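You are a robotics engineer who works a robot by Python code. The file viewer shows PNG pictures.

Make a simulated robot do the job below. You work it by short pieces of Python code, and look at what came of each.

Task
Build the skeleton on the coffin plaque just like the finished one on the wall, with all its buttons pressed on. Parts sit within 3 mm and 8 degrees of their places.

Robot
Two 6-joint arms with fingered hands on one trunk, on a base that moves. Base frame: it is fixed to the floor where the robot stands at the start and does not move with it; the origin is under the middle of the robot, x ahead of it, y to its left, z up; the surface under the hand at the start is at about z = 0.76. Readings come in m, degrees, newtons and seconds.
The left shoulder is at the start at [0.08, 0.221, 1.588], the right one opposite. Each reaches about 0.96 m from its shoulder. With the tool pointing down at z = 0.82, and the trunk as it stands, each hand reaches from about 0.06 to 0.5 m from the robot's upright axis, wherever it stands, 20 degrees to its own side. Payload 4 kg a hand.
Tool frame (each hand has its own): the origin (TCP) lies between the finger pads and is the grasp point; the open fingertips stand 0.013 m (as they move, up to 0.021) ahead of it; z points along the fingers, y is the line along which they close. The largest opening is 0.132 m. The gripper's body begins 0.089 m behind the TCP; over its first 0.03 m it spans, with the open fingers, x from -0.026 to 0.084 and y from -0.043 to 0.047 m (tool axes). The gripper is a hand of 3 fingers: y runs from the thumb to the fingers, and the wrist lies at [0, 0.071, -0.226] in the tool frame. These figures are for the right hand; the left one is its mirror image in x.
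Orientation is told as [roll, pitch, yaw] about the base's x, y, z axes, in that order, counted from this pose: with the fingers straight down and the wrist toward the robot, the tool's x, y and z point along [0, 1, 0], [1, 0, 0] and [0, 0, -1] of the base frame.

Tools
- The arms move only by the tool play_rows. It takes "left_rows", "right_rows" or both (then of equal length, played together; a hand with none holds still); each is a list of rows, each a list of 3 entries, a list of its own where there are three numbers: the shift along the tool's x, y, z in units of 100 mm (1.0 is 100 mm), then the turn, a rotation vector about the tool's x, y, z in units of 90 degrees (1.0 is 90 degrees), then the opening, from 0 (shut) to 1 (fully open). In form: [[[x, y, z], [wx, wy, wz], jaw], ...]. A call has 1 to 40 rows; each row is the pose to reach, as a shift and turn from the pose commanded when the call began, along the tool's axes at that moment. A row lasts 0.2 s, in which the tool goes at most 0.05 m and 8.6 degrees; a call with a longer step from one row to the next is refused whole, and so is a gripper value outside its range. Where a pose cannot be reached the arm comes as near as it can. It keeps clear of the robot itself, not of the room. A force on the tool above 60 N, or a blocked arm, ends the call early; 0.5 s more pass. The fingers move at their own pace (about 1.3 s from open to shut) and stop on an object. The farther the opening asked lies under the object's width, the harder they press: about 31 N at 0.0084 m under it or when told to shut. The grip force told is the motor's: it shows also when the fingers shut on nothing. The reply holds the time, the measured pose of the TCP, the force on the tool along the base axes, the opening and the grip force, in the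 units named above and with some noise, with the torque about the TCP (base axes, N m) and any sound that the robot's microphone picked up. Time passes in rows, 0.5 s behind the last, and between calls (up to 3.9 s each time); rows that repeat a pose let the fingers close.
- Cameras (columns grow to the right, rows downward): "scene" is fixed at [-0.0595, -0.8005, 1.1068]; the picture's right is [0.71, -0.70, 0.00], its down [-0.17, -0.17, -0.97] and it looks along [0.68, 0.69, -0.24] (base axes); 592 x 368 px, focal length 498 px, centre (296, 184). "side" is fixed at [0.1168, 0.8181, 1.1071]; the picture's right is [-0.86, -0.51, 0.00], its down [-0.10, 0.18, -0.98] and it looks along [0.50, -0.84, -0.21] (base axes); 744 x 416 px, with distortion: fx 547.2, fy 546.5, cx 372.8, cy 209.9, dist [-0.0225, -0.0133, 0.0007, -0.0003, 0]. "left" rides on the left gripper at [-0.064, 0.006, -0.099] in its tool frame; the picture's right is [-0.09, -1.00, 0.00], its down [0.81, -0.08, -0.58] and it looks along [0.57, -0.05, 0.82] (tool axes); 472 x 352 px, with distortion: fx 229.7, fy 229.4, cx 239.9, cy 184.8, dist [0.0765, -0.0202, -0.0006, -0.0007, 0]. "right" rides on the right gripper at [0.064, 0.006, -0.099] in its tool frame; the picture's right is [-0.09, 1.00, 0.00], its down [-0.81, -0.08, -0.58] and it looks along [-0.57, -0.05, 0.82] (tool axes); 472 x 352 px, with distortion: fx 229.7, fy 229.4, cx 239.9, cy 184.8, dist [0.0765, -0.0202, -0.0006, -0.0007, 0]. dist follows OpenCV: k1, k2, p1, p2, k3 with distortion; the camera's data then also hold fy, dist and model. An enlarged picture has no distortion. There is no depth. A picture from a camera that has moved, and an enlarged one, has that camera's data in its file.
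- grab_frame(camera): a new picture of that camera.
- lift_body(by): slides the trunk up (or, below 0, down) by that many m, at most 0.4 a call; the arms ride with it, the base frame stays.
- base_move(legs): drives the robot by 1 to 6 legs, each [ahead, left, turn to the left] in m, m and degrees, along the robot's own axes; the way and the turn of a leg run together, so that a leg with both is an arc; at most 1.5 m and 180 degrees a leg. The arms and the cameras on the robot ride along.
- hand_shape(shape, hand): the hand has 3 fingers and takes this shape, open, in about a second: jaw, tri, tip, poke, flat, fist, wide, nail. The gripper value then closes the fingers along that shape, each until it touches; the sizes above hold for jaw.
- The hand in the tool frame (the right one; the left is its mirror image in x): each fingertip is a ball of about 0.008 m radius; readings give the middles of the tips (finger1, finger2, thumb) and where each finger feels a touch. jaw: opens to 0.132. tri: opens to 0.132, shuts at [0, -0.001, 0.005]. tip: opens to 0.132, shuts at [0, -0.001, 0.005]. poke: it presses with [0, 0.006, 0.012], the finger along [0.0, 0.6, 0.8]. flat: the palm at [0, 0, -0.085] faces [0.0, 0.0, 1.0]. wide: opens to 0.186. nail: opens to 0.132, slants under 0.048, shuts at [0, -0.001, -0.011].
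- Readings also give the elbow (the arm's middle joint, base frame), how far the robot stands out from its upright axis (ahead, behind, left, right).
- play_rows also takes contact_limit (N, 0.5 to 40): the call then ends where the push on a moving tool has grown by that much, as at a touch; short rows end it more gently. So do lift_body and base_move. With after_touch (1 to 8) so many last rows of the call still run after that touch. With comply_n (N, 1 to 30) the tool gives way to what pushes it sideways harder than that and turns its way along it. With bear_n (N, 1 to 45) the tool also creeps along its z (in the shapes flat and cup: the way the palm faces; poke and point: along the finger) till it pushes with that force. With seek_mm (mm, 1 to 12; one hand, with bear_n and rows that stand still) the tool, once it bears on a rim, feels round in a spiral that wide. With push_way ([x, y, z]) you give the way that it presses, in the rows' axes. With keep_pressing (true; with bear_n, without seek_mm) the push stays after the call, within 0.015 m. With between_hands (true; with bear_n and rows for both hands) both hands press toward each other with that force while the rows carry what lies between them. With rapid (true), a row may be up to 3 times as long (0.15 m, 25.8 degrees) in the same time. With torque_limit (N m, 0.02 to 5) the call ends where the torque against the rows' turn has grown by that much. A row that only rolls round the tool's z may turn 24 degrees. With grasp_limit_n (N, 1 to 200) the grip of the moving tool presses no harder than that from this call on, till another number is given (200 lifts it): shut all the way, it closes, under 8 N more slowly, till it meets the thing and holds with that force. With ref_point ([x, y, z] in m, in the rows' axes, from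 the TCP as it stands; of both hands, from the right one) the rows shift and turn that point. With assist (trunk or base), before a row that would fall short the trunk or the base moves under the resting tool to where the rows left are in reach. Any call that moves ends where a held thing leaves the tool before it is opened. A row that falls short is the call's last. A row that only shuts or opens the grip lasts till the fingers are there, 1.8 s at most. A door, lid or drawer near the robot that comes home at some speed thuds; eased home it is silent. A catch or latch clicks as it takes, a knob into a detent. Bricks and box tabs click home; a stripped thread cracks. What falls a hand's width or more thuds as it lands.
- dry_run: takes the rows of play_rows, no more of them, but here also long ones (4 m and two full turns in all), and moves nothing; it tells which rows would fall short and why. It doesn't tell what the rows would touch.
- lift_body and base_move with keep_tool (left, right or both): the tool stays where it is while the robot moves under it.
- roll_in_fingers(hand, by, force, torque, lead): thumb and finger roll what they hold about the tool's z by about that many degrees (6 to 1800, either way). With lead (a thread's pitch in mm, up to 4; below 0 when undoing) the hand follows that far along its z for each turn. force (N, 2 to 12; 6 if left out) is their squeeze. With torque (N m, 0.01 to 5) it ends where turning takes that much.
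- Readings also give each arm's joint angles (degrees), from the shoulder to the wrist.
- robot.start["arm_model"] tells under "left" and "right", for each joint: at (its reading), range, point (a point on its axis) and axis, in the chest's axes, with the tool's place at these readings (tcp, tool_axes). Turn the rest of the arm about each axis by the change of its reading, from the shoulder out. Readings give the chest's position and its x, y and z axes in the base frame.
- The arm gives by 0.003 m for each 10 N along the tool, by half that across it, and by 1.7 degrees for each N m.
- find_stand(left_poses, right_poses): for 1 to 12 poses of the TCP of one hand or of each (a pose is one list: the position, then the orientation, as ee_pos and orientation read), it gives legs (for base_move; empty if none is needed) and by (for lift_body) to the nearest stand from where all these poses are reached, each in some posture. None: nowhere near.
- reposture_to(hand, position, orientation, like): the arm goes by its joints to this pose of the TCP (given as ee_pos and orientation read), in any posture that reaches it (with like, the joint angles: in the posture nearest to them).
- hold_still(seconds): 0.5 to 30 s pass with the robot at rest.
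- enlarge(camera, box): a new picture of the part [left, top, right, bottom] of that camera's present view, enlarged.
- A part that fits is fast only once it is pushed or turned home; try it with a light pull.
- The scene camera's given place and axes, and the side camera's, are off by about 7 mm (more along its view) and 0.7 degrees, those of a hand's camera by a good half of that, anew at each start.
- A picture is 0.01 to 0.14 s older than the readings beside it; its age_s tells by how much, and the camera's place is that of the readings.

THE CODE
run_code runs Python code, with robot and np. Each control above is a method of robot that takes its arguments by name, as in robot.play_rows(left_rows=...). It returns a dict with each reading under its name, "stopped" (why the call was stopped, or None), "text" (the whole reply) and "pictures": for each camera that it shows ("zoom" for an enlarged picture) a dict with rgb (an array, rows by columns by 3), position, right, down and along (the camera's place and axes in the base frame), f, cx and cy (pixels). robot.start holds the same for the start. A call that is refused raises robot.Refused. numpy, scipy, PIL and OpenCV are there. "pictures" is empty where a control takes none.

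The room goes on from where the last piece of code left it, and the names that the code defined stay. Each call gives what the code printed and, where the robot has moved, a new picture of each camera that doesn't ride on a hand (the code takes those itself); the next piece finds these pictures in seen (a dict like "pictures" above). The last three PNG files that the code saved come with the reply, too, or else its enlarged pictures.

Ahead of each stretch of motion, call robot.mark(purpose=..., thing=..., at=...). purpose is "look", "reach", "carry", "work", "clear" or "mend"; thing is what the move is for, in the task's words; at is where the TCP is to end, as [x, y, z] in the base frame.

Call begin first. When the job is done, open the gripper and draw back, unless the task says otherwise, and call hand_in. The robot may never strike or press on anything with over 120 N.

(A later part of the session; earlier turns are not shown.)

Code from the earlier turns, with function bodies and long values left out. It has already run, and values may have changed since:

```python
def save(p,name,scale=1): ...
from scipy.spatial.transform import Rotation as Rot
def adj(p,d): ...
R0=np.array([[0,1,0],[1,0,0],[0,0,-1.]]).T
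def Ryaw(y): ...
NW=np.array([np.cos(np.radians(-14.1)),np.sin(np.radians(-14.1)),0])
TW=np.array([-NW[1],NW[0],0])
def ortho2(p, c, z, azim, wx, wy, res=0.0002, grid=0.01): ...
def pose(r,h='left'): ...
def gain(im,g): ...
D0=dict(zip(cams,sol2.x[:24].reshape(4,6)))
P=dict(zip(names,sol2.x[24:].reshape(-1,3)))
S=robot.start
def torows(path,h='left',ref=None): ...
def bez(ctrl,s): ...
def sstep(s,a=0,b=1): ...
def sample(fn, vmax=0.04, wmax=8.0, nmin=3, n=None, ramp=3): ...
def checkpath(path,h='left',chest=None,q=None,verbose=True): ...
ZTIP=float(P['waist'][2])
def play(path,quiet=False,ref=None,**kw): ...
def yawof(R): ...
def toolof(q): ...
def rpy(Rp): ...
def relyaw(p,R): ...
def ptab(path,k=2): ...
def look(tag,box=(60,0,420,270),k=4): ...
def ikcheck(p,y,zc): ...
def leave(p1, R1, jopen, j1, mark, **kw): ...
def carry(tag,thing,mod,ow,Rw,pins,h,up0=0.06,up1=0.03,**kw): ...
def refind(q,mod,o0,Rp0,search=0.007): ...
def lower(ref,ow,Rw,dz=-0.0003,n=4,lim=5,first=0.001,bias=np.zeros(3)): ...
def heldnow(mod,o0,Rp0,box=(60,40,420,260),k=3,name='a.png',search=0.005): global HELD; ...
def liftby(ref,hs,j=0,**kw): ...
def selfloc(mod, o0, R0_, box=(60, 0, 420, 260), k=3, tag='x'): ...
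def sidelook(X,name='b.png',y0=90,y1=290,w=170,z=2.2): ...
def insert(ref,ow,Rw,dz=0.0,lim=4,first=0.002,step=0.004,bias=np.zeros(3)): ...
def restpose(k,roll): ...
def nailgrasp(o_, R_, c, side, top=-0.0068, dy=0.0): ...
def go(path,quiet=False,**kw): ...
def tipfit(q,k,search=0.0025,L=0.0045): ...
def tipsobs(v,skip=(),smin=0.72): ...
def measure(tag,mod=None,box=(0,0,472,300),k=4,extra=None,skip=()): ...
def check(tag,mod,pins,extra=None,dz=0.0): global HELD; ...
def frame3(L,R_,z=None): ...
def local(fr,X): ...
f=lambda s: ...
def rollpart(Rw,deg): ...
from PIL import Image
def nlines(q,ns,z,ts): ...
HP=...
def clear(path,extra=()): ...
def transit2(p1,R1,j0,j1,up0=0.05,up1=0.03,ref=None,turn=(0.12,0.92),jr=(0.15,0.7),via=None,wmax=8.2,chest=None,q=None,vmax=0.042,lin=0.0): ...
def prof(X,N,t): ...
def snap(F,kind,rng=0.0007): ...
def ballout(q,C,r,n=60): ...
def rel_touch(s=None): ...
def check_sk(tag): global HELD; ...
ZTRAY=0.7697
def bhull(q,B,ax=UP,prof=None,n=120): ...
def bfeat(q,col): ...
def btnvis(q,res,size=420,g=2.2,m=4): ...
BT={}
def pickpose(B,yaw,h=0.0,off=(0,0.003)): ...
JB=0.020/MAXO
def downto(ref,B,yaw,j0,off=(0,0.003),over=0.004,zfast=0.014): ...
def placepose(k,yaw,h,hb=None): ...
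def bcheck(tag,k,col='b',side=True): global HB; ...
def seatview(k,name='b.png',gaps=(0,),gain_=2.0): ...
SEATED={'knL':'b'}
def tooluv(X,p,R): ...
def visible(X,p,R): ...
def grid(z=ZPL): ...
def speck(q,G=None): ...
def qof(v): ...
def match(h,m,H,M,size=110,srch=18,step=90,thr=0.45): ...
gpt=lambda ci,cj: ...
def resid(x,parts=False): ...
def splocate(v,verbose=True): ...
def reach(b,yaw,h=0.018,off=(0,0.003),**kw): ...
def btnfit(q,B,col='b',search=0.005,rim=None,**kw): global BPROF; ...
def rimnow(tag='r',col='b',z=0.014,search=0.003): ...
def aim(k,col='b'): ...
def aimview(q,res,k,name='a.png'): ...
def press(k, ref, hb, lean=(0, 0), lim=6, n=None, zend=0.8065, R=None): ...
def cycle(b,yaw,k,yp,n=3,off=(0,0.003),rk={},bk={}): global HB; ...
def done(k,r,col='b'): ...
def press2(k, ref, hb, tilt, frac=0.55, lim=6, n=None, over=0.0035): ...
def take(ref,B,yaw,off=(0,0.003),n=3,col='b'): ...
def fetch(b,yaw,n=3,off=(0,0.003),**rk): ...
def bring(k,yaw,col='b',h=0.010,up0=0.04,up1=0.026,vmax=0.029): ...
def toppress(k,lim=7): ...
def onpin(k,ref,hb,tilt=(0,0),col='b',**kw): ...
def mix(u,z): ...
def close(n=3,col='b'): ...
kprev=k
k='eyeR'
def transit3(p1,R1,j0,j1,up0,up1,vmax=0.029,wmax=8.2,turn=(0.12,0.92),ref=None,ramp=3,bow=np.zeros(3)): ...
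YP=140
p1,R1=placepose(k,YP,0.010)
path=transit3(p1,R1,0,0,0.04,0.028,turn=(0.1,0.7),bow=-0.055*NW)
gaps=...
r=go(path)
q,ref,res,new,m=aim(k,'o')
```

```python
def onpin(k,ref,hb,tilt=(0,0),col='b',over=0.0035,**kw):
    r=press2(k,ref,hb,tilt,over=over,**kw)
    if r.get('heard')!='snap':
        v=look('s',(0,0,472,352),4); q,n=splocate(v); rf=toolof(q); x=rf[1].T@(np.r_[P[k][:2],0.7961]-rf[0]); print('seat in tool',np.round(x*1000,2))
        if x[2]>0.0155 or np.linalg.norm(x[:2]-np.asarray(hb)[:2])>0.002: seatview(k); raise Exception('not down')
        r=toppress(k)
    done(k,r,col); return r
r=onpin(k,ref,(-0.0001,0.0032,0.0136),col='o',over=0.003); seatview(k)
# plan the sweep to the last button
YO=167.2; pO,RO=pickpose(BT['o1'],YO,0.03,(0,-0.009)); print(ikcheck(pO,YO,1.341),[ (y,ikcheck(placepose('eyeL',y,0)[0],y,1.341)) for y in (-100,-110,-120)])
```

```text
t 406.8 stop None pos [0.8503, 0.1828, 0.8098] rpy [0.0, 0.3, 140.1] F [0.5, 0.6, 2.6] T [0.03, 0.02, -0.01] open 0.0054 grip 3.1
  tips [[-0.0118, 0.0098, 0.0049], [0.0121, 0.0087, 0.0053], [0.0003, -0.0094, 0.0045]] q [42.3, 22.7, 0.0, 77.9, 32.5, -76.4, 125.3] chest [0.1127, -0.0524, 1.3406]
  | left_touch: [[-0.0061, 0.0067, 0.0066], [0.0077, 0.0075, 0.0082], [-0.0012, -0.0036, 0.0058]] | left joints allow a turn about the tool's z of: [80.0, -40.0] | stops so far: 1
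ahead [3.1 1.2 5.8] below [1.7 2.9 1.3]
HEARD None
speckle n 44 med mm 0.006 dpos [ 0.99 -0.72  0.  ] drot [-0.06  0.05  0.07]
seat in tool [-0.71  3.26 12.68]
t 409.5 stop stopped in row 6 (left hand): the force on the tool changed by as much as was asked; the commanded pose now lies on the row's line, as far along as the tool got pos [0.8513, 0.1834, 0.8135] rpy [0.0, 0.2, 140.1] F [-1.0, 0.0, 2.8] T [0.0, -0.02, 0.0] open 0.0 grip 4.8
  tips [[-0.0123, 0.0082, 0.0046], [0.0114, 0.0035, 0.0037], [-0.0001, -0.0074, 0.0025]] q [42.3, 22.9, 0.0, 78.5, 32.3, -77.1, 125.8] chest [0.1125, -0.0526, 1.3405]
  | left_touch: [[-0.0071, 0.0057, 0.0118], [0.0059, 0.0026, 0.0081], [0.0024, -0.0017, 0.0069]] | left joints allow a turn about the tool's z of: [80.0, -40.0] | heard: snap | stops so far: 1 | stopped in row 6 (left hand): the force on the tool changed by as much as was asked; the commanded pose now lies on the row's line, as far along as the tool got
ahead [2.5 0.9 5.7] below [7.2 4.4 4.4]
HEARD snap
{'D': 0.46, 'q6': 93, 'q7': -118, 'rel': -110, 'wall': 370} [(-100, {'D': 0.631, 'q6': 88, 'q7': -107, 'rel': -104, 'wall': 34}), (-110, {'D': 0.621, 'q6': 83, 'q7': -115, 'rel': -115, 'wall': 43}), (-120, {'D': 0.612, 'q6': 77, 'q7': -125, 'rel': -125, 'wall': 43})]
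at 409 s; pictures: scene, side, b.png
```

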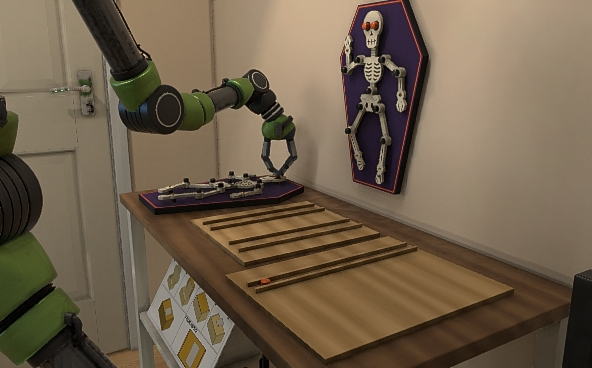

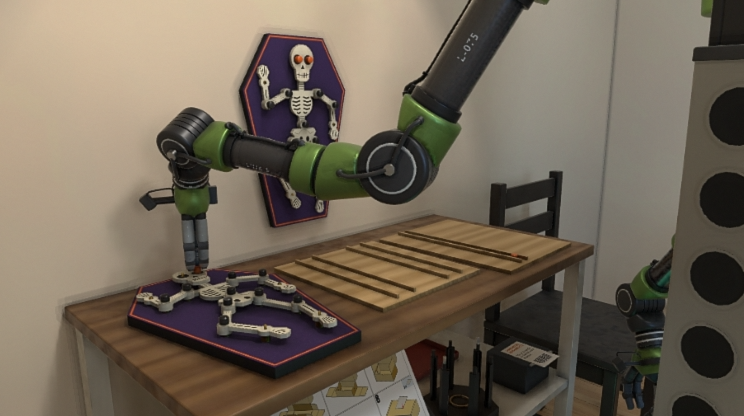

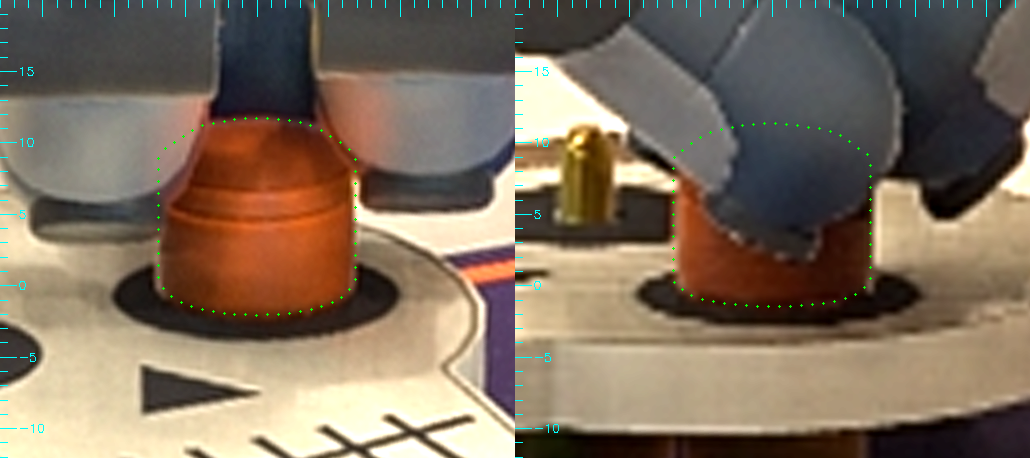

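```python
YO=167.2; pO,RO=pickpose(BT['o1'],YO,0.026,(0,-0.0085)); p0,Rr=pose(S); st=(p0+[0,0,0.002],Rr)
for up0,tn,via in ((0.06,(0.15,0.95),None),(0.06,(0.12,0.85),None),(0.06,(0.12,0.9),[[0.66,-0.16,0.875]]),(0.06,(0.12,0.92),[[0.68,-0.25,0.875]]*2)):
    path=[(st[0],Rr,JB)]+transit2(pO,RO,JB,JB,ref=st,up0=up0,up1=0.03,turn=tn,wmax=10.5,via=via); checkpath(path); clear(path)
ptab(path,2)
Image.new('RGB',(8,8)).save('z.png')
```

```text
rows 39 ikerr 0.0000 margins [ 53.  40.  12. 115.   6.  42.] maxstep [ 5.  5.  6.  6.  6. 10.] end [ -54.   -2.  112.  -37.  -92. -118.]
wall gap 23 mm at row 0 low z [801, 844, 851, 852, 852, 841, 829, 826, 835, 844, 846, 838, 820] lean [0, 0, 3, 17, 34, 47, 54, 55, 51, 41, 26, 8, 0]
rows 39 ikerr 0.0000 margins [ 53.  46.  15. 114.   5.  42.] maxstep [ 4.  4.  5.  7.  6. 10.] end [ -54.   -2.  112.  -37.  -92. -118.]
wall gap 23 mm at row 0 low z [801, 841, 848, 852, 846, 836, 830, 835, 845, 854, 848, 847, 822] lean [0, 0, 5, 21, 37, 47, 52, 50, 43, 31, 16, 2, 0]
rows 39 ikerr 0.0000 margins [ 53.  48.  16. 115.   6.  42.] maxstep [4. 4. 5. 6. 6. 9.] end [ -54.   -2.  112.  -37.  -92. -118.]
wall gap 23 mm at row 0 low z [801, 845, 853, 854, 852, 841, 832, 832, 842, 852, 850, 847, 822] lean [0, 0, 3, 17, 33, 45, 52, 52, 47, 36, 21, 5, 0]
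rows 40 ikerr 0.0000 margins [ 53.  60.  25. 116.   5.  41.] maxstep [3. 3. 5. 6. 5. 9.] end [ -54.   -2.  112.  -37.  -92. -118.]
wall gap 13 mm at row 8 low z [801, 845, 855, 856, 858, 849, 840, 836, 839, 848, 855, 850, 840, 795] lean [0, 0, 1, 8, 23, 36, 45, 48, 46, 38, 24, 8, 0, 0]
[[851, 183, 816, 0, 0, 140], [847, 172, 847, 0, 0, 140], [818, 104, 865, 0, 0, 126], [792, 49, 869, 0, 1, 106], [766, -2, 872, -3, 2, 85], [737, -50, 873, -12, 2, 67], [711, -90, 874, -23, -4, 50], [687, -120, 874, -29, -14, 35], [667, -143, 874, -30, -27, 19], [649, -161, 874, -24, -39, 0], [632, -177, 874, -9, -47, -26], [615, -190, 874, 10, -47, -56], [598, -202, 874, 25, -39, -82], [579, -214, 873, 32, -27, -101], [556, -226, 873, 31, -14, -116], [529, -238, 871, 24, -3, -131], [496, -249, 869, 13, 3, -148], [458, -257, 865, 3, 2, -166], [421, -262, 854, 0, 0, 174], [401, -263, 816, 0, 0, 167], [401, -263, 809, 0, 0, 167]]
at 409 s; pictures: z.png
```

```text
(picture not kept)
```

```python
path=[(st[0],Rr,JB)]+transit2(pO,RO,JB,JB,ref=st,up0=0.06,up1=0.03,turn=(0.12,0.87),wmax=10.5); clear(path); print(len(path))
d=robot.dry_run(left_rows=torows(path))['text']; print(d[:200]); assert 'every row is in reach' in d and len(path)<=40
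robot.mark(purpose='reach',thing='orange button between the rails',at=[float(pO[0]),float(pO[1]),0.792])
r=play(path,rapid=True); assert r['stopped'] is None
v=look('o1h',(60,20,412,280),4); q=adj(v,D0['left']); ref=toolof(q); res=btnfit(q,BT['o1'],'o',0.006); B=res['B']; print(ref[0],rpy(ref[1]@R0.T),'in tool',np.round(ref[1].T@(B-ref[0])*1000,1))
save(gain(ortho2(q,B,ZTRAY+0.008,YO-90,0.07,0.11,0.0001,grid=0.01),1.5),'a.png'); seatview('eyeR')
```

```text
wall gap 23 mm at row 0 low z [801, 842, 849, 852, 846, 837, 829, 834, 843, 853, 848, 845, 822] lean [0, 0, 4, 21, 37, 48, 52, 51, 45, 33, 18, 3, 0]
39
every row is in reach
left fingertips at the last pose, as now bent (base frame): [[0.394, -0.25, 0.803], [0.393, -0.274, 0.804], [0.406, -0.265, 0.805]]
t 418.3 stop None pos [0.4, -0.2633, 0.8079] rpy [-0.3, 0.0, 167.2] F [-0.2, -0.8, 0.2] T [0.02, 0.01, 0.01] open 0.0194 grip 0.1
  tips [[-0.012, 0.0182, 0.0051], [0.0122, 0.0183, 0.0059], [0.0002, -0.0186, 0.0037]] q [-54.5, -3.2, 0.0, 111.1, -37.5, -91.7, -116.6] chest [0.1113, -0.0543, 1.3398]
  | left joints allow a turn about the tool's z of: [50.0, -30.0] | stops so far: 1
btn [ 0.41   -0.2663  0.7697] inl 66/120 med 0.076
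[ 0.401  -0.2638  0.8072] [ -0.32   0.07 167.22] in tool [ 0.6 -9.3 37.5]
at 418 s; pictures: scene, side, a.png, b.png
```

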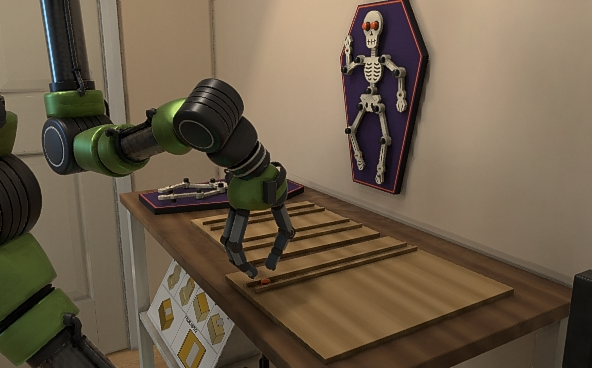

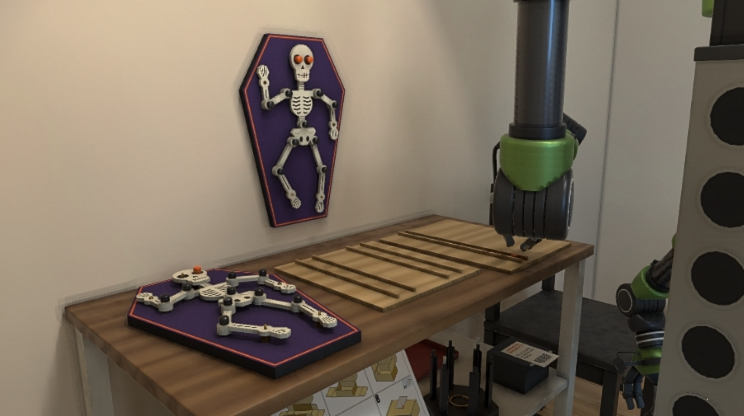

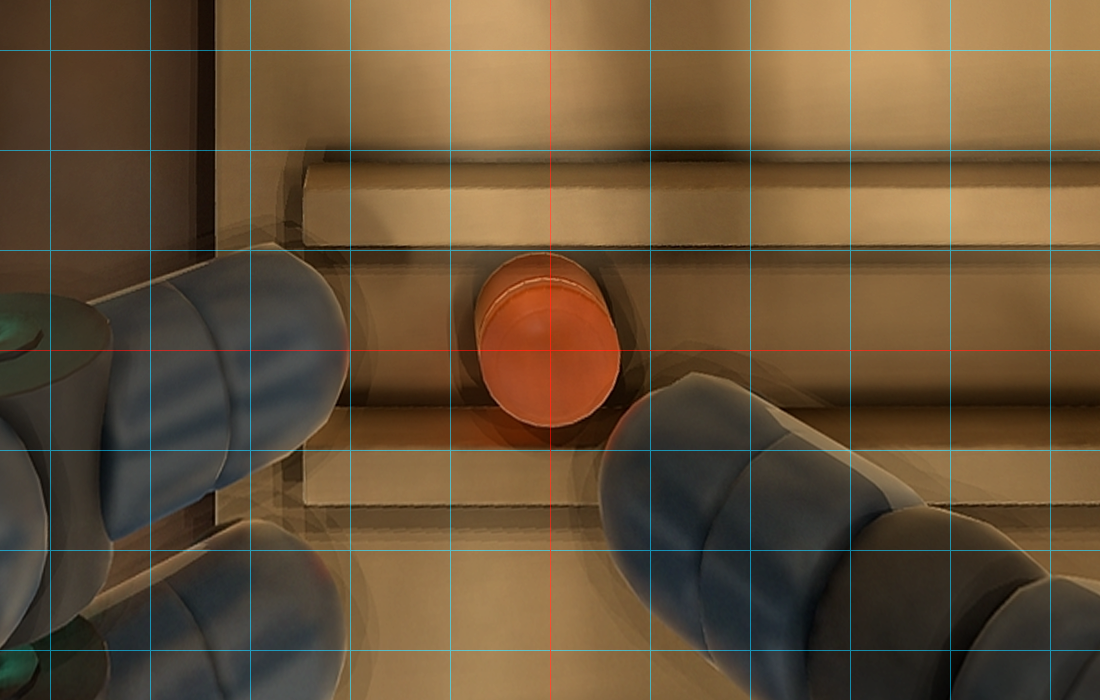

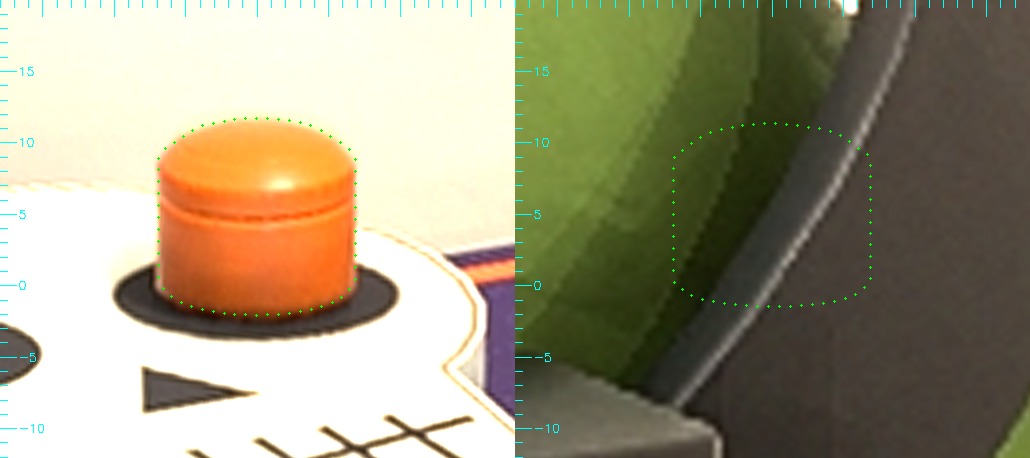

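```python
RO=Ryaw(YO); xv,yv=RO[:,0],RO[:,1]; B0=B.copy(); Cch=B0-0.0004*xv; zt=0.7916; p0=ref[0]
def at(s,z): return np.r_[(Cch+s*yv)[:2],z]
robot.mark(purpose='work',thing='orange button, slid out of the channel',at=at(0.0404,zt).tolist())
path=[(at(0.0088,p0[2]-0.003),RO,JB),(at(0.0086,zt+0.0075),RO,JB),(at(0.0086,zt+0.003),RO,JB),(at(0.0092,zt+0.0004),RO,JB)]+[(at(s,zt),RO,JB) for s in (0.012,0.0165,0.021,0.0255,0.030,0.0345,0.038,0.0402)]
r=play(path,ref=ref,contact_limit=3,grasp_limit_n=3); rel_touch()
v=look('o1u',(60,20,412,280),4); q=adj(v,D0['left']); ref=toolof(q); res=btnfit(q,np.r_[(ref[0]+ref[1]@np.array([0,-0.013,0.022]))[:2],ZTRAY],'o',0.007); B=res['B']; print(ref[0],'in tool',np.round(ref[1].T@(B-ref[0])*1000,2),'moved',np.round(RO.T@(B-B0)*1000,1))
save(gain(ortho2(q,B,ZTRAY+0.008,YO-90,0.06,0.09,0.0001,grid=0.01),1.5),'a.png'); sidelook(B+[0,0,0.008],'b.png',w=130,z=2.6,y0=110,y1=270)
```

```text
t 421.2 stop None pos [0.369, -0.2568, 0.7932] rpy [0.2, 0.0, 167.2] F [0.2, 0.0, 0.6] T [0.0, -0.04, -0.01] open 0.0195 grip 0.0
  tips [[-0.012, 0.0182, 0.0051], [0.0122, 0.0183, 0.0059], [0.0002, -0.0186, 0.0037]] q [-59.2, -5.2, 0.0, 110.7, -38.3, -92.4, -111.2] chest [0.1112, -0.0542, 1.3398]
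  | left_touch: [-, -, [-0.0005, -0.0178, 0.0132]] | left joints allow a turn about the tool's z of: [50.0, -30.0] | stops so far: 1
ahead [nan nan 0.8] below [nan nan 9.5]
btn [ 0.3814 -0.2619  0.7697] inl 51/120 med 0.048
[ 0.3682 -0.2577  0.792 ] in tool [  1.13 -13.83  22.24] moved [ 2.  28.8  0. ]
at 422 s; pictures: scene, side, a.png, b.png
```

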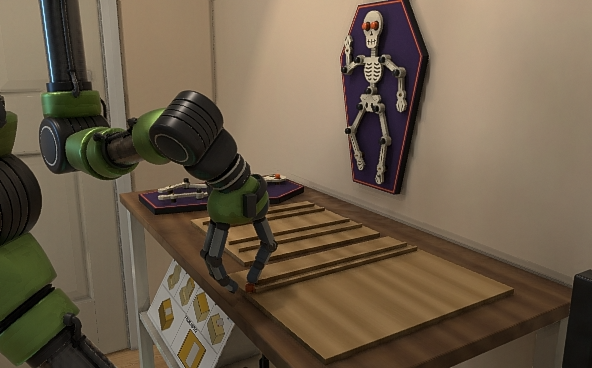

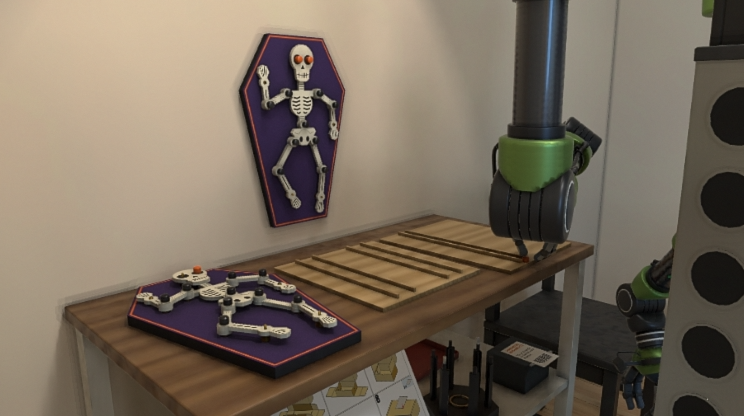

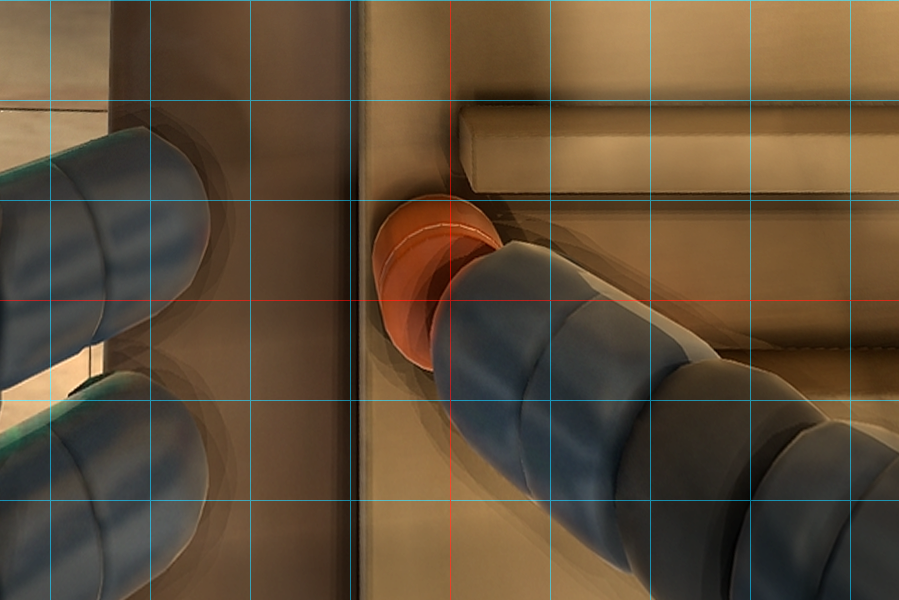

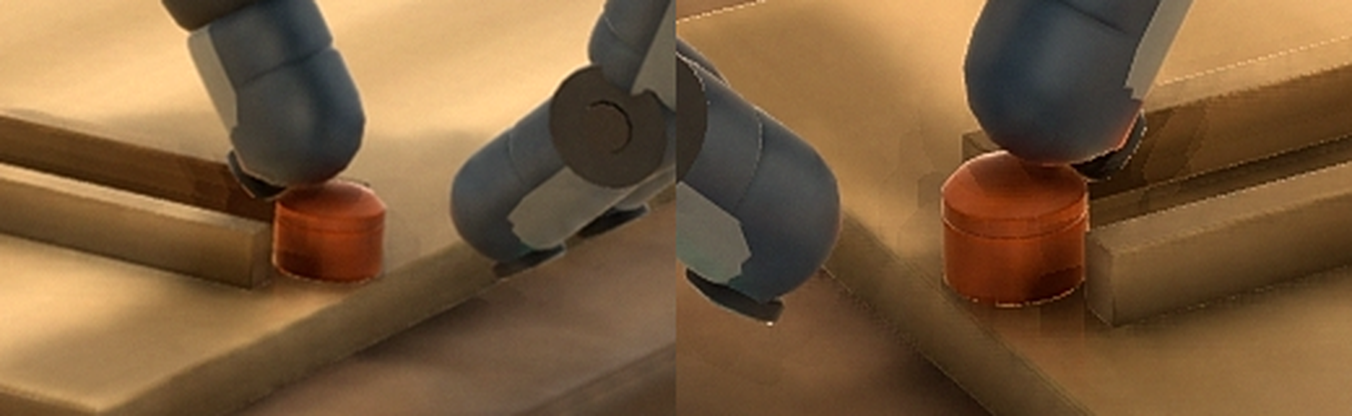

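```python
BT['o1']=B; p0,Rr=ref; p1,R1=pickpose(B,YO,0,(0.0005,0.0026)); p1[2]=0.7833
robot.mark(purpose='reach',thing='orange button',at=p1.tolist())
path=[(mix(0.10,p0[2]+0.0025),R1,JB),(mix(0.45,p0[2]+0.003),R1,JB),(mix(0.8,p0[2]+0.001),R1,JB),(mix(1,p0[2]-0.002),R1,JB)]+[(p1+[0,0,x],R1,JB) for x in (0.003,0.0005,-0.0012,-0.003)]
r=play(path,ref=ref,contact_limit=2.5,grasp_limit_n=3)
v=look('o1v',(118,58,354,234),4); q=adj(v,D0['left']); ref=toolof(q); res=btnfit(q,B,'o',0.004); x=ref[1].T@(res['B']-ref[0]); print(ref[0],'in tool',np.round(x*1000,2))
save(btnvis(q,res,600,1.6,22),'b.png')
if abs(x[0])<0.0025 and abs(x[1]-0.0026)<0.002 and x[2]<0.0152: q,ref,res=close(col='o')
else: sidelook(B,'a.png',w=130,z=2.2,y0=110,y1=270)
```

```text
t 423.9 stop stopped in row 8 (left hand): the force on the tool changed by as much as was asked; the commanded pose now lies on the row's line, as far along as the tool got pos [0.3853, -0.2605, 0.7831] rpy [0.2, -0.1, 167.2] F [0.6, -0.7, 0.9] T [0.01, 0.02, 0.02] open 0.0195 grip 0.1
  tips [[-0.012, 0.0182, 0.0051], [0.0122, 0.0183, 0.0059], [0.0002, -0.0186, 0.0037]] q [-56.8, -4.7, 0.0, 108.7, -37.7, -89.8, -112.2] chest [0.1113, -0.0544, 1.3397]
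  | left joints allow a turn about the tool's z of: [50.0, -40.0] | stops so far: 1 | stopped in row 8 (left hand): the force on the tool changed by as much as was asked; the commanded pose now lies on the row's line, as far along as the tool got
btn [ 0.3833 -0.2617  0.7697] inl 61/120 med 0.077
[ 0.3852 -0.262   0.7828] in tool [ 0.11  1.88 13.09]
t 425.2 stop None pos [0.3842, -0.2598, 0.7841] rpy [0.0, -0.3, 167.3] F [-1.5, 1.6, 2.6] T [0.05, 0.0, 0.01] open 0.0036 grip 3.4
  tips [[-0.0121, 0.0096, 0.0062], [0.0126, 0.0109, 0.0056], [0.0007, -0.0099, 0.0037]] q [-56.7, -4.8, 0.0, 108.7, -37.6, -89.8, -112.2] chest [0.1108, -0.0539, 1.3398]
  | left_touch: [[-0.0139, 0.0087, 0.013], [0.0056, 0.0065, 0.0057], [0.0004, -0.0053, 0.0073]] | left joints allow a turn about the tool's z of: [50.0, -40.0] | stops so far: 1
ahead [0.9 4.4 4.6] below [6.8 0.1 3.6]
btn [ 0.3795 -0.2599  0.7697] inl 40/120 med 0.040
in tool [ 0.29  3.59 13.11]
at 425 s; pictures: scene, side, b.png, c.png, a.png
```

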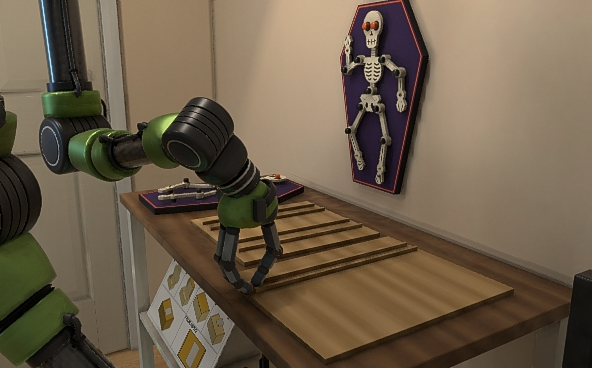

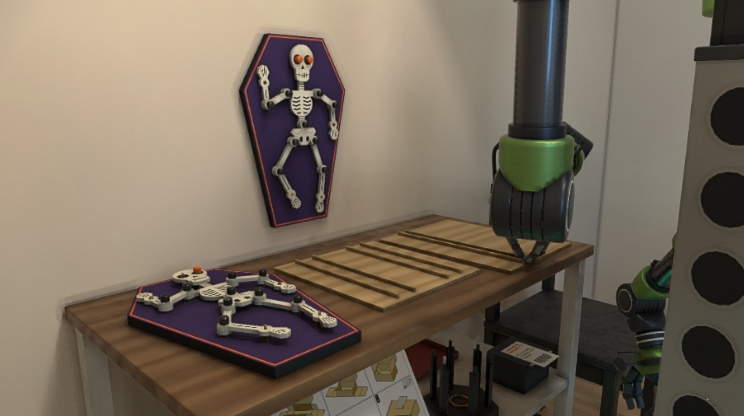

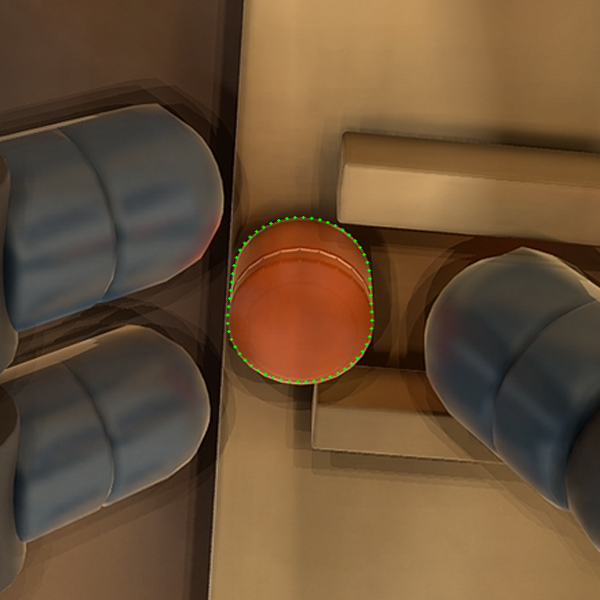

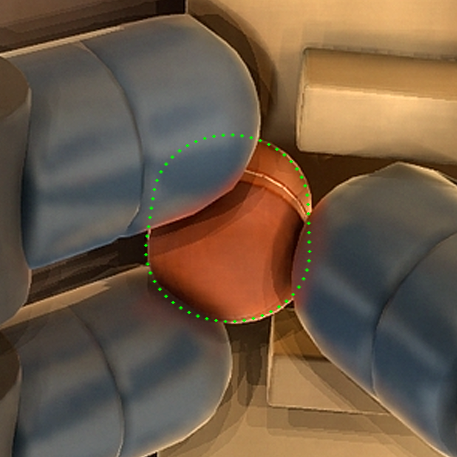

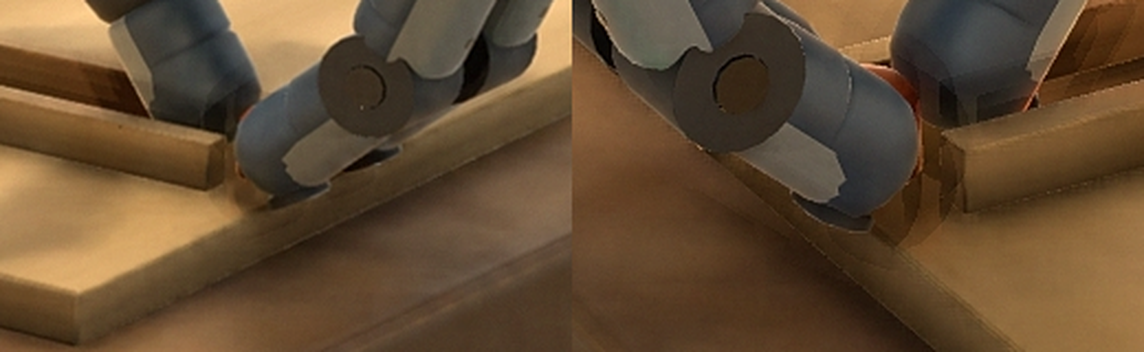

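```python
import inspect
print(pose(S))
```

```text
(array([ 0.3842, -0.2598,  0.7841]), array([[-0.2198, -0.9755, -0.0051],
       [-0.9755,  0.2198,  0.0012],
       [ 0.    ,  0.0052, -1.    ]]))
at 425 s; pictures: none, as the robot has not moved
```

```python
k='eyeL'; HB=np.array([0.0003,0.0035,0.0138])
print({kk:np.round(v,4).tolist() for kk,v in P.items()}); print(SEATED, ZTIP)
p0,R0=pose(S)
for yaw in (-104,-110):
    p1,R1=placepose(k,yaw,0.010)
    path=transit3(p1,R1,0,0,0.04,0.03,0.029,ref=(p0+[0,0,0.012],R0)); clear(path); print(len(path))
    for p,R,j in path: print(np.round(p+R@HB,4),round(yawof(R),1))
    print(robot.dry_run(left_rows=torows(path))['text'][:300])
q,res,x=rimnow(col='o')
save(btnvis(q,res,457,1.6,10),'a.png')
```

```text
{'anL': [0.5859, 0.3029, 0.802], 'anR': [0.5499, 0.2271, 0.8019], 'cFL': [0.5254, 0.3555, 0.7783], 'cFR': [0.4894, 0.2104, 0.7783], 'cHL': [0.9176, 0.2555, 0.7783], 'cHR': [0.8829, 0.115, 0.7783], 'cSL': [0.8241, 0.3461, 0.7783], 'cSR': [0.7579, 0.0788, 0.7783], 'elL': [0.7846, 0.3055, 0.8018], 'elR': [0.7382, 0.1358, 0.8019], 'eyeL': [0.8557, 0.2105, 0.8018], 'eyeR': [0.8489, 0.1833, 0.8019], 'faA0': [0.5317, -0.0849, 0.7838], 'faA1': [0.5108, -0.1234, 0.7838], 'faB0': [0.6901, -0.1809, 0.7838], 'faB1': [0.6468, -0.173, 0.7838], 'hipL': [0.6925, 0.2656, 0.8018], 'hipR': [0.6789, 0.2114, 0.8018], 'knL': [0.6452, 0.3199, 0.8018], 'knR': [0.6074, 0.2039, 0.8018], 'pvA': [0.4471, -0.3338, 0.7759], 'pvB': [0.4651, -0.3868, 0.7759], 'pvW': [0.422, -0.3719, 0.7759], 'rbA': [0.6798, -0.2845, 0.7839], 'rbB': [0.6613, -0.3664, 0.7839], 'rbW': [0.6063, -0.3108, 0.7839], 'shA0': [0.5653, 0.0115, 0.7868], 'shA1': [0.5996, -0.0395, 0.78], 'shB0': [0.7277, -0.027, 0.7868], 'shB1': [0.6777, -0.0629, 0.7799], 'shL': [0.7946, 0.2545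, 0.8018], 'shR': [0.7743, 0.1732, 0.8019], 'skA': [0.6019, -0.432, 0.7759], 'skB': [0.6253, -0.4474, 0.7759], 't1BL': [0.8044, 0.0287, 0.7694], 't1FL': [0.5148, 0.102, 0.7694], 't1FR': [0.4471, -0.168, 0.7694], 't2BL': [0.7302, -0.2618, 0.7694], 't2BR': [0.6703, -0.5368, 0.7694], 't2FL': [0.3915, -0.1876, 0.7694], 't2FR': [0.33, -0.4601, 0.7694], 'thA0': [0.5394, 0.0662, 0.7757], 'thA1': [0.6109, 0.0594, 0.7757], 'thB0': [0.7355, -0.1452, 0.7839], 'thB1': [0.7536, -0.0759, 0.7766], 'uaA0': [0.6698, 0.0329, 0.7757], 'uaA1': [0.7215, 0.0288, 0.7758], 'uaB0': [0.5711, -0.1042, 0.7838], 'uaB1': [0.6214, -0.1174, 0.7837], 'waist': [0.7205, 0.2298, 0.8019], 'wrL': [0.8281, 0.2985, 0.7916], 'wrR': [0.6948, 0.1427, 0.7915]}
{'knL': 'b', 'elL': 'b', 'shL': 'b', 'shR': 'b', 'elR': 'b', 'waist': 'b', 'hipL': 'b', 'hipR': 'b', 'knR': 'b', 'eyeR': 'o'} 0.8018393393747931
wall gap 8 mm at row 35 low z [789, 813, 819, 823, 826, 829, 831, 832, 833, 833, 832, 825] lean [0, 0, 0, 0, 0, 0, 0, 0, 0, 0, 0, 0]
36
[ 0.381  -0.259   0.7899] 167.3
[ 0.3885 -0.2515  0.8023] 167.4
[ 0.4059 -0.2346  0.8098] 173.5
[ 0.422  -0.2191  0.8135] -178.4
[ 0.4374 -0.2044  0.8161] -170.4
[ 0.4526 -0.19    0.8181] -162.3
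[ 0.4677 -0.1756  0.8198] -154.3
[ 0.4829 -0.1612  0.8213] -146.2
[ 0.4982 -0.1467  0.8226] -138.2
[ 0.5135 -0.1322  0.8238] -130.2
[ 0.5289 -0.1176  0.8249] -122.1
[ 0.5443 -0.103   0.8259] -114.1
[ 0.5598 -0.0882  0.8268] -106.0
[ 0.5752 -0.0735  0.8277] -98.0
[ 0.5906 -0.0586  0.8285] -90.0
[ 0.606  -0.0438  0.8292] -81.9
[ 0.6213 -0.0289  0.8299] -73.9
[ 0.6365 -0.014   0.8306] -65.8
[0.6517 0.0008 0.8312] -57.8
[0.6666 0.0157 0.8317] -49.7
[0.6815 0.0305 0.8322] -41.7
[0.6961 0.0452 0.8326] -33.7
[0.7106 0.0597 0.8329] -25.6
[0.7248 0.0742 0.8332] -17.6
[0.7387 0.0885 0.8335] -9.5
[0.7525 0.1026 0.8336] -1.5
[0.7659 0.1165 0.8336] 6.6
[0.779  0.1301 0.8335] 14.6
[0.7917 0.1435 0.8333] 22.6
[0.8042 0.1565 0.8329] 30.7
[0.8162 0.1692 0.8322] 38.7
[0.8279 0.1815 0.831 ] 46.8
[0.8393 0.1935 0.8291] 54.8
[0.8492 0.2039 0.8257] 61.5
[0.8555 0.2103 0.8166] 63.3
[0.8557 0.2105 0.8118] 63.3
left hand would fall short: row 1, 2, 3, 4, 5, 6, 7, 8, 9, 10, 11, 12, 13, 21, 22, 23, 24, 25, 26, 27, 28, 29, 30, 31, 32, 33, 34, 35, 36 (row 1: joint 6 at its end (1 is at the shoulder); short by 0.013 m and 110.0 degrees; no clear posture reaches the last pose from here; with assist the robot loo
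wall gap 9 mm at row 34 low z [790, 813, 820, 824, 827, 829, 831, 832, 833, 833, 831, 816] lean [0, 0, 0, 0, 0, 0, 0, 0, 0, 0, 0, 0]
35
[ 0.381  -0.259   0.7899] 167.3
[ 0.3886 -0.2514  0.8024] 167.4
[ 0.4063 -0.2342  0.8099] 173.6
[ 0.4229 -0.2182  0.8137] -178.3
[ 0.4387 -0.2031  0.8163] -170.2
[ 0.4543 -0.1882  0.8183] -162.1
[ 0.47   -0.1733  0.8201] -154.0
[ 0.4856 -0.1584  0.8216] -145.9
[ 0.5014 -0.1435  0.8229] -137.8
[ 0.5172 -0.1285  0.8241] -129.7
[ 0.5331 -0.1134  0.8252] -121.6
[ 0.549  -0.0982  0.8262] -113.4
[ 0.5649 -0.083   0.8271] -105.3
[ 0.5808 -0.0678  0.828 ] -97.2
[ 0.5967 -0.0525  0.8288] -89.1
[ 0.6125 -0.0371  0.8295] -81.0
[ 0.6283 -0.0218  0.8302] -72.9
[ 0.6439 -0.0064  0.8309] -64.8
[0.6595 0.0089 0.8314] -56.7
[0.6748 0.0241 0.832 ] -48.6
[0.69   0.0393 0.8324] -40.5
[0.705  0.0544 0.8328] -32.4
[0.7198 0.0693 0.8332] -24.3
[0.7343 0.0841 0.8334] -16.1
[0.7486 0.0988 0.8336] -8.0
[0.7626 0.1132 0.8336] 0.1
[0.7762 0.1273 0.8336] 8.2
[0.7895 0.1411 0.8334] 16.3
[0.8024 0.1546 0.8329] 24.4
[0.8149 0.1678 0.8323] 32.5
[0.827  0.1806 0.8311] 40.6
[0.8388 0.193  0.8292] 48.7
[0.849  0.2037 0.8257] 55.5
[0.8555 0.2103 0.8166] 57.3
[0.8557 0.2105 0.8118] 57.3
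left hand would fall short: row 1, 2, 3, 4, 5, 6, 7, 8, 9, 10, 11, 12, 13, 20, 21, 22, 23, 24, 25, 26, 27, 28, 29, 30, 31, 32, 33, 34, 35 (row 1: joint 6 at its end (1 is at the shoulder); short by 0.013 m and 110.0 degrees; no clear posture reaches the last pose from here; with assist the robot loo
t 425.2 rim in tool at z=14: [0.82 3.46] n 55
at 425 s; pictures: scene, side, a.png
```

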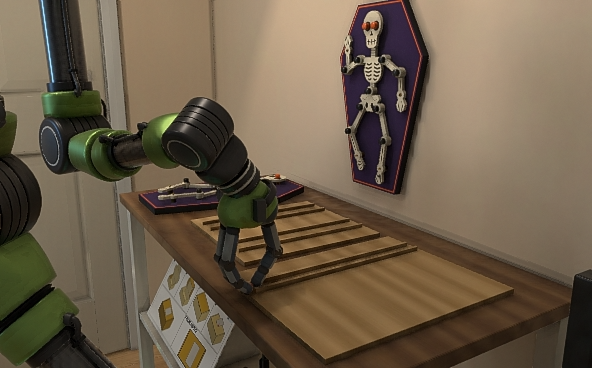

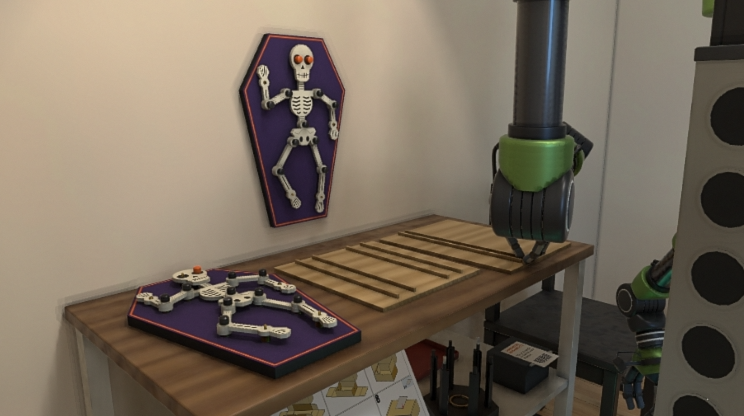

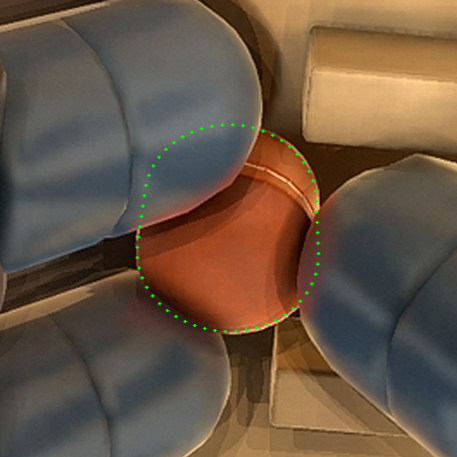

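```python
R0=np.array([[0.,1,0],[1,0,0],[0,0,-1]])
pc_,Rc_=pose(S); print(pc_,Rc_,yawof(Rc_))
for yaw in (-104,-110):
    p1,R1=placepose(k,yaw,0.010)
    path=transit3(p1,R1,0,0,0.03,0.03,0.029,ref=(pc_+[0,0,0.012],Rc_)); clear(path); print(len(path)); checkpath(path)
    for p,R,j in path[::2]: print(np.round(p+R@HB,4),round(yawof(R),1))
    print(robot.dry_run(left_rows=torows(path))['text'][:300])
save(np.zeros((8,8,3),np.uint8),'a.png')
```

```text
[ 0.3842 -0.2598  0.7841] [[-0.2198 -0.9755 -0.0051]
 [-0.9755  0.2198  0.0012]
 [ 0.      0.0052 -1.    ]] 167.30000000000004
wall gap 34 mm at row 26 low z [789, 808, 815, 820, 824, 828, 831, 832, 826] lean [0, 0, 0, 0, 0, 0, 0, 0, 0]
27
rows 27 ikerr 0.0000 margins [ 51.  55.  23. 126.  21.  42.] maxstep [5. 4. 6. 1. 3. 3.] end [  33.   29.   72.  -38.  -87. -111.]
[ 0.3814 -0.2586  0.7898] 167.3
[ 0.4093 -0.2307  0.8045] 170.0
[ 0.4491 -0.1912  0.811 ] 177.2
[ 0.4891 -0.1516  0.8154] -175.4
[ 0.5292 -0.1119  0.8189] -168.0
[ 0.5693 -0.0722  0.822 ] -160.6
[ 0.6096 -0.0324  0.8247] -153.1
[0.6499 0.0073 0.8271] -145.6
[0.6902 0.0472 0.8292] -137.9
[0.7306 0.0871 0.8309] -130.0
[0.7711 0.127  0.8318] -121.8
[0.8117 0.167  0.8314] -113.1
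[0.8486 0.2034 0.8257] -104.7
[0.8557 0.2105 0.8118] -104.0
every row is in reach
left fingertips at the last pose, as now bent (base frame): [[0.845, 0.204, 0.819], [0.868, 0.197, 0.82], [0.862, 0.221, 0.821]]
wall gap 41 mm at row 26 low z [789, 808, 815, 820, 824, 828, 831, 832, 826] lean [0, 0, 0, 0, 0, 0, 0, 0, 0]
27
rows 27 ikerr 0.0000 margins [ 51.  55.  22. 127.  21.  39.] maxstep [5. 4. 6. 1. 3. 3.] end [  33.   28.   74.  -36.  -84. -116.]
[ 0.3814 -0.2586  0.7898] 167.3
[ 0.4094 -0.2306  0.8045] 169.8
[ 0.4492 -0.1911  0.811 ] 176.5
[ 0.4892 -0.1515  0.8154] -176.6
[ 0.5293 -0.1118  0.8189] -169.6
[ 0.5694 -0.0721  0.822 ] -162.7
[ 0.6097 -0.0323  0.8247] -155.8
[0.65   0.0075 0.8271] -148.8
[0.6903 0.0473 0.8292] -141.6
[0.7307 0.0872 0.8309] -134.3
[0.7712 0.1271 0.8318] -126.6
[0.8117 0.167  0.8314] -118.5
[0.8486 0.2034 0.8257] -110.7
[0.8557 0.2105 0.8118] -110.0
every row is in reach
left fingertips at the last pose, as now bent (base frame): [[0.845, 0.206, 0.819], [0.867, 0.196, 0.82], [0.863, 0.22, 0.821]]
at 425 s; pictures: scene, side, a.png
```

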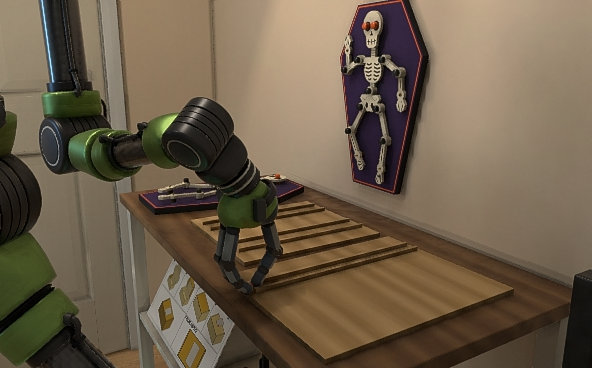

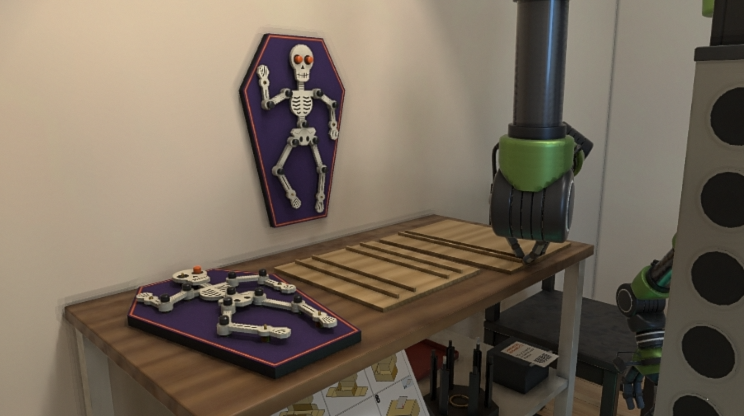

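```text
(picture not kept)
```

```python
robot.mark(purpose='carry',thing='orange button',at=placepose(k,-108,-0.0057)[0].tolist())
r=liftby(pose(S),[0.0015,0.005,0.012]); rel_touch(); q,res,x=rimnow(col='o')
save(btnvis(q,res,457,1.6,10),'a.png')
```

```text
t 426.4 stop None pos [0.3847, -0.2595, 0.793] rpy [0.0, -0.2, 167.1] F [0.6, 0.3, -0.7] T [-0.04, -0.02, 0.02] open 0.0016 grip 2.4
  tips [[-0.0126, 0.0081, 0.0053], [0.0124, 0.0093, 0.006], [0.0007, -0.0099, 0.0037]] q [-56.6, -4.6, 0.0, 110.3, -37.6, -91.1, -113.3] chest [0.1113, -0.0543, 1.3398]
  | left_touch: [[-0.006, 0.006, 0.0063], [0.0059, 0.0064, 0.0067], [-0.001, -0.0026, 0.0062]] | left joints allow a turn about the tool's z of: [50.0, -40.0] | stops so far: 1
ahead [2.1 2.9 7.3] below [1.  0.7 2.5]
t 426.4 rim in tool at z=14: [-0.15  3.4 ] n 44
at 426 s; pictures: scene, side, a.png
```

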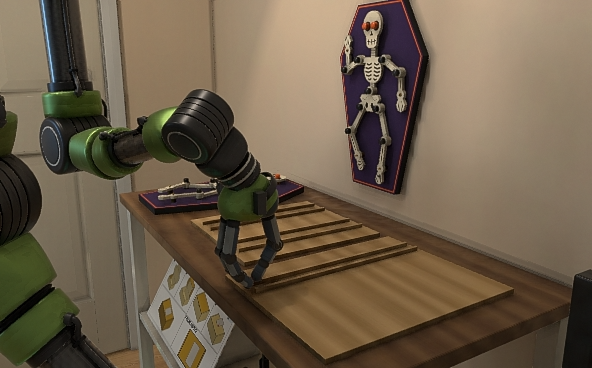

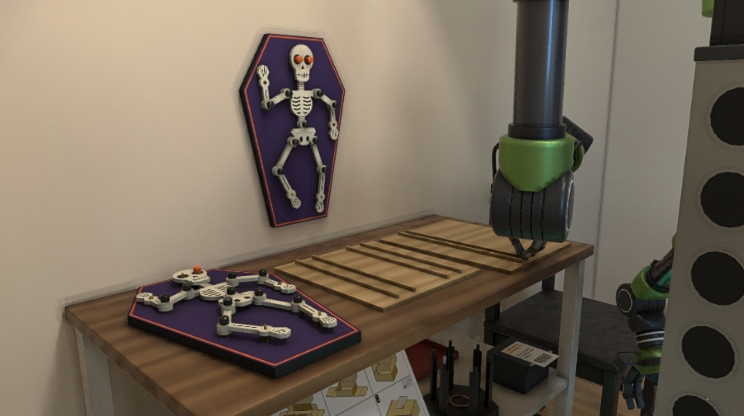

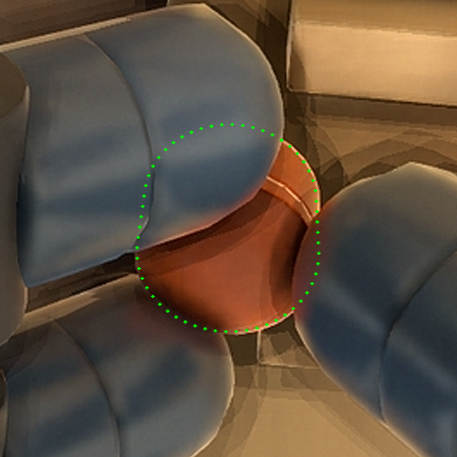

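```python
HB=np.array([0.0,0.0035,0.0138])
q,ref,res,new,m=bring(k,-108,'o',up0=0.04,up1=0.03)
aimview(q,res,k)
```

```text
wall gap 38 mm at row 26 low z [786, 811, 819, 824, 828, 830, 832, 833, 826] lean [0, 0, 0, 0, 0, 0, 0, 0, 0]
rows 27 ikerr 0.0000 margins [ 51.  55.  22. 127.  21.  40.] maxstep [5. 4. 6. 1. 2. 3.] end [  33.   28.   73.  -37.  -85. -114.]
t 433.1 stop None pos [0.8572, 0.2129, 0.825] rpy [0.2, 0.0, -108.1] F [0.6, 0.0, 0.2] T [-0.02, -0.02, 0.01] open 0.0014 grip 2.9
  tips [[-0.0126, 0.0081, 0.0053], [0.0111, 0.0092, 0.0046], [0.0007, -0.0099, 0.0037]] q [33.0, 27.1, 0.0, 73.9, -36.5, -84.2, -114.2] chest [0.1133, -0.0533, 1.3414]
  | left_touch: [[-0.0064, 0.0058, 0.0062], [0.0072, 0.0062, 0.0069], [-0.0005, -0.0032, 0.0074]] | left joints allow a turn about the tool's z of: [50.0, -60.0] | stops so far: 1
ahead [2.3 3.  6.7] below [0.9 2.3 3.7]
speckle n 51 med mm 0.004 dpos [-1.47  0.42  0.28] drot [-0.07  0.04  0.01]
rim in tool [-0.07  3.3  13.8 ] n 36 expected [ 0.   3.5 13.8] pin in tool [-2.16  1.14 23.06]
at 433 s; pictures: scene, side, a.png
```

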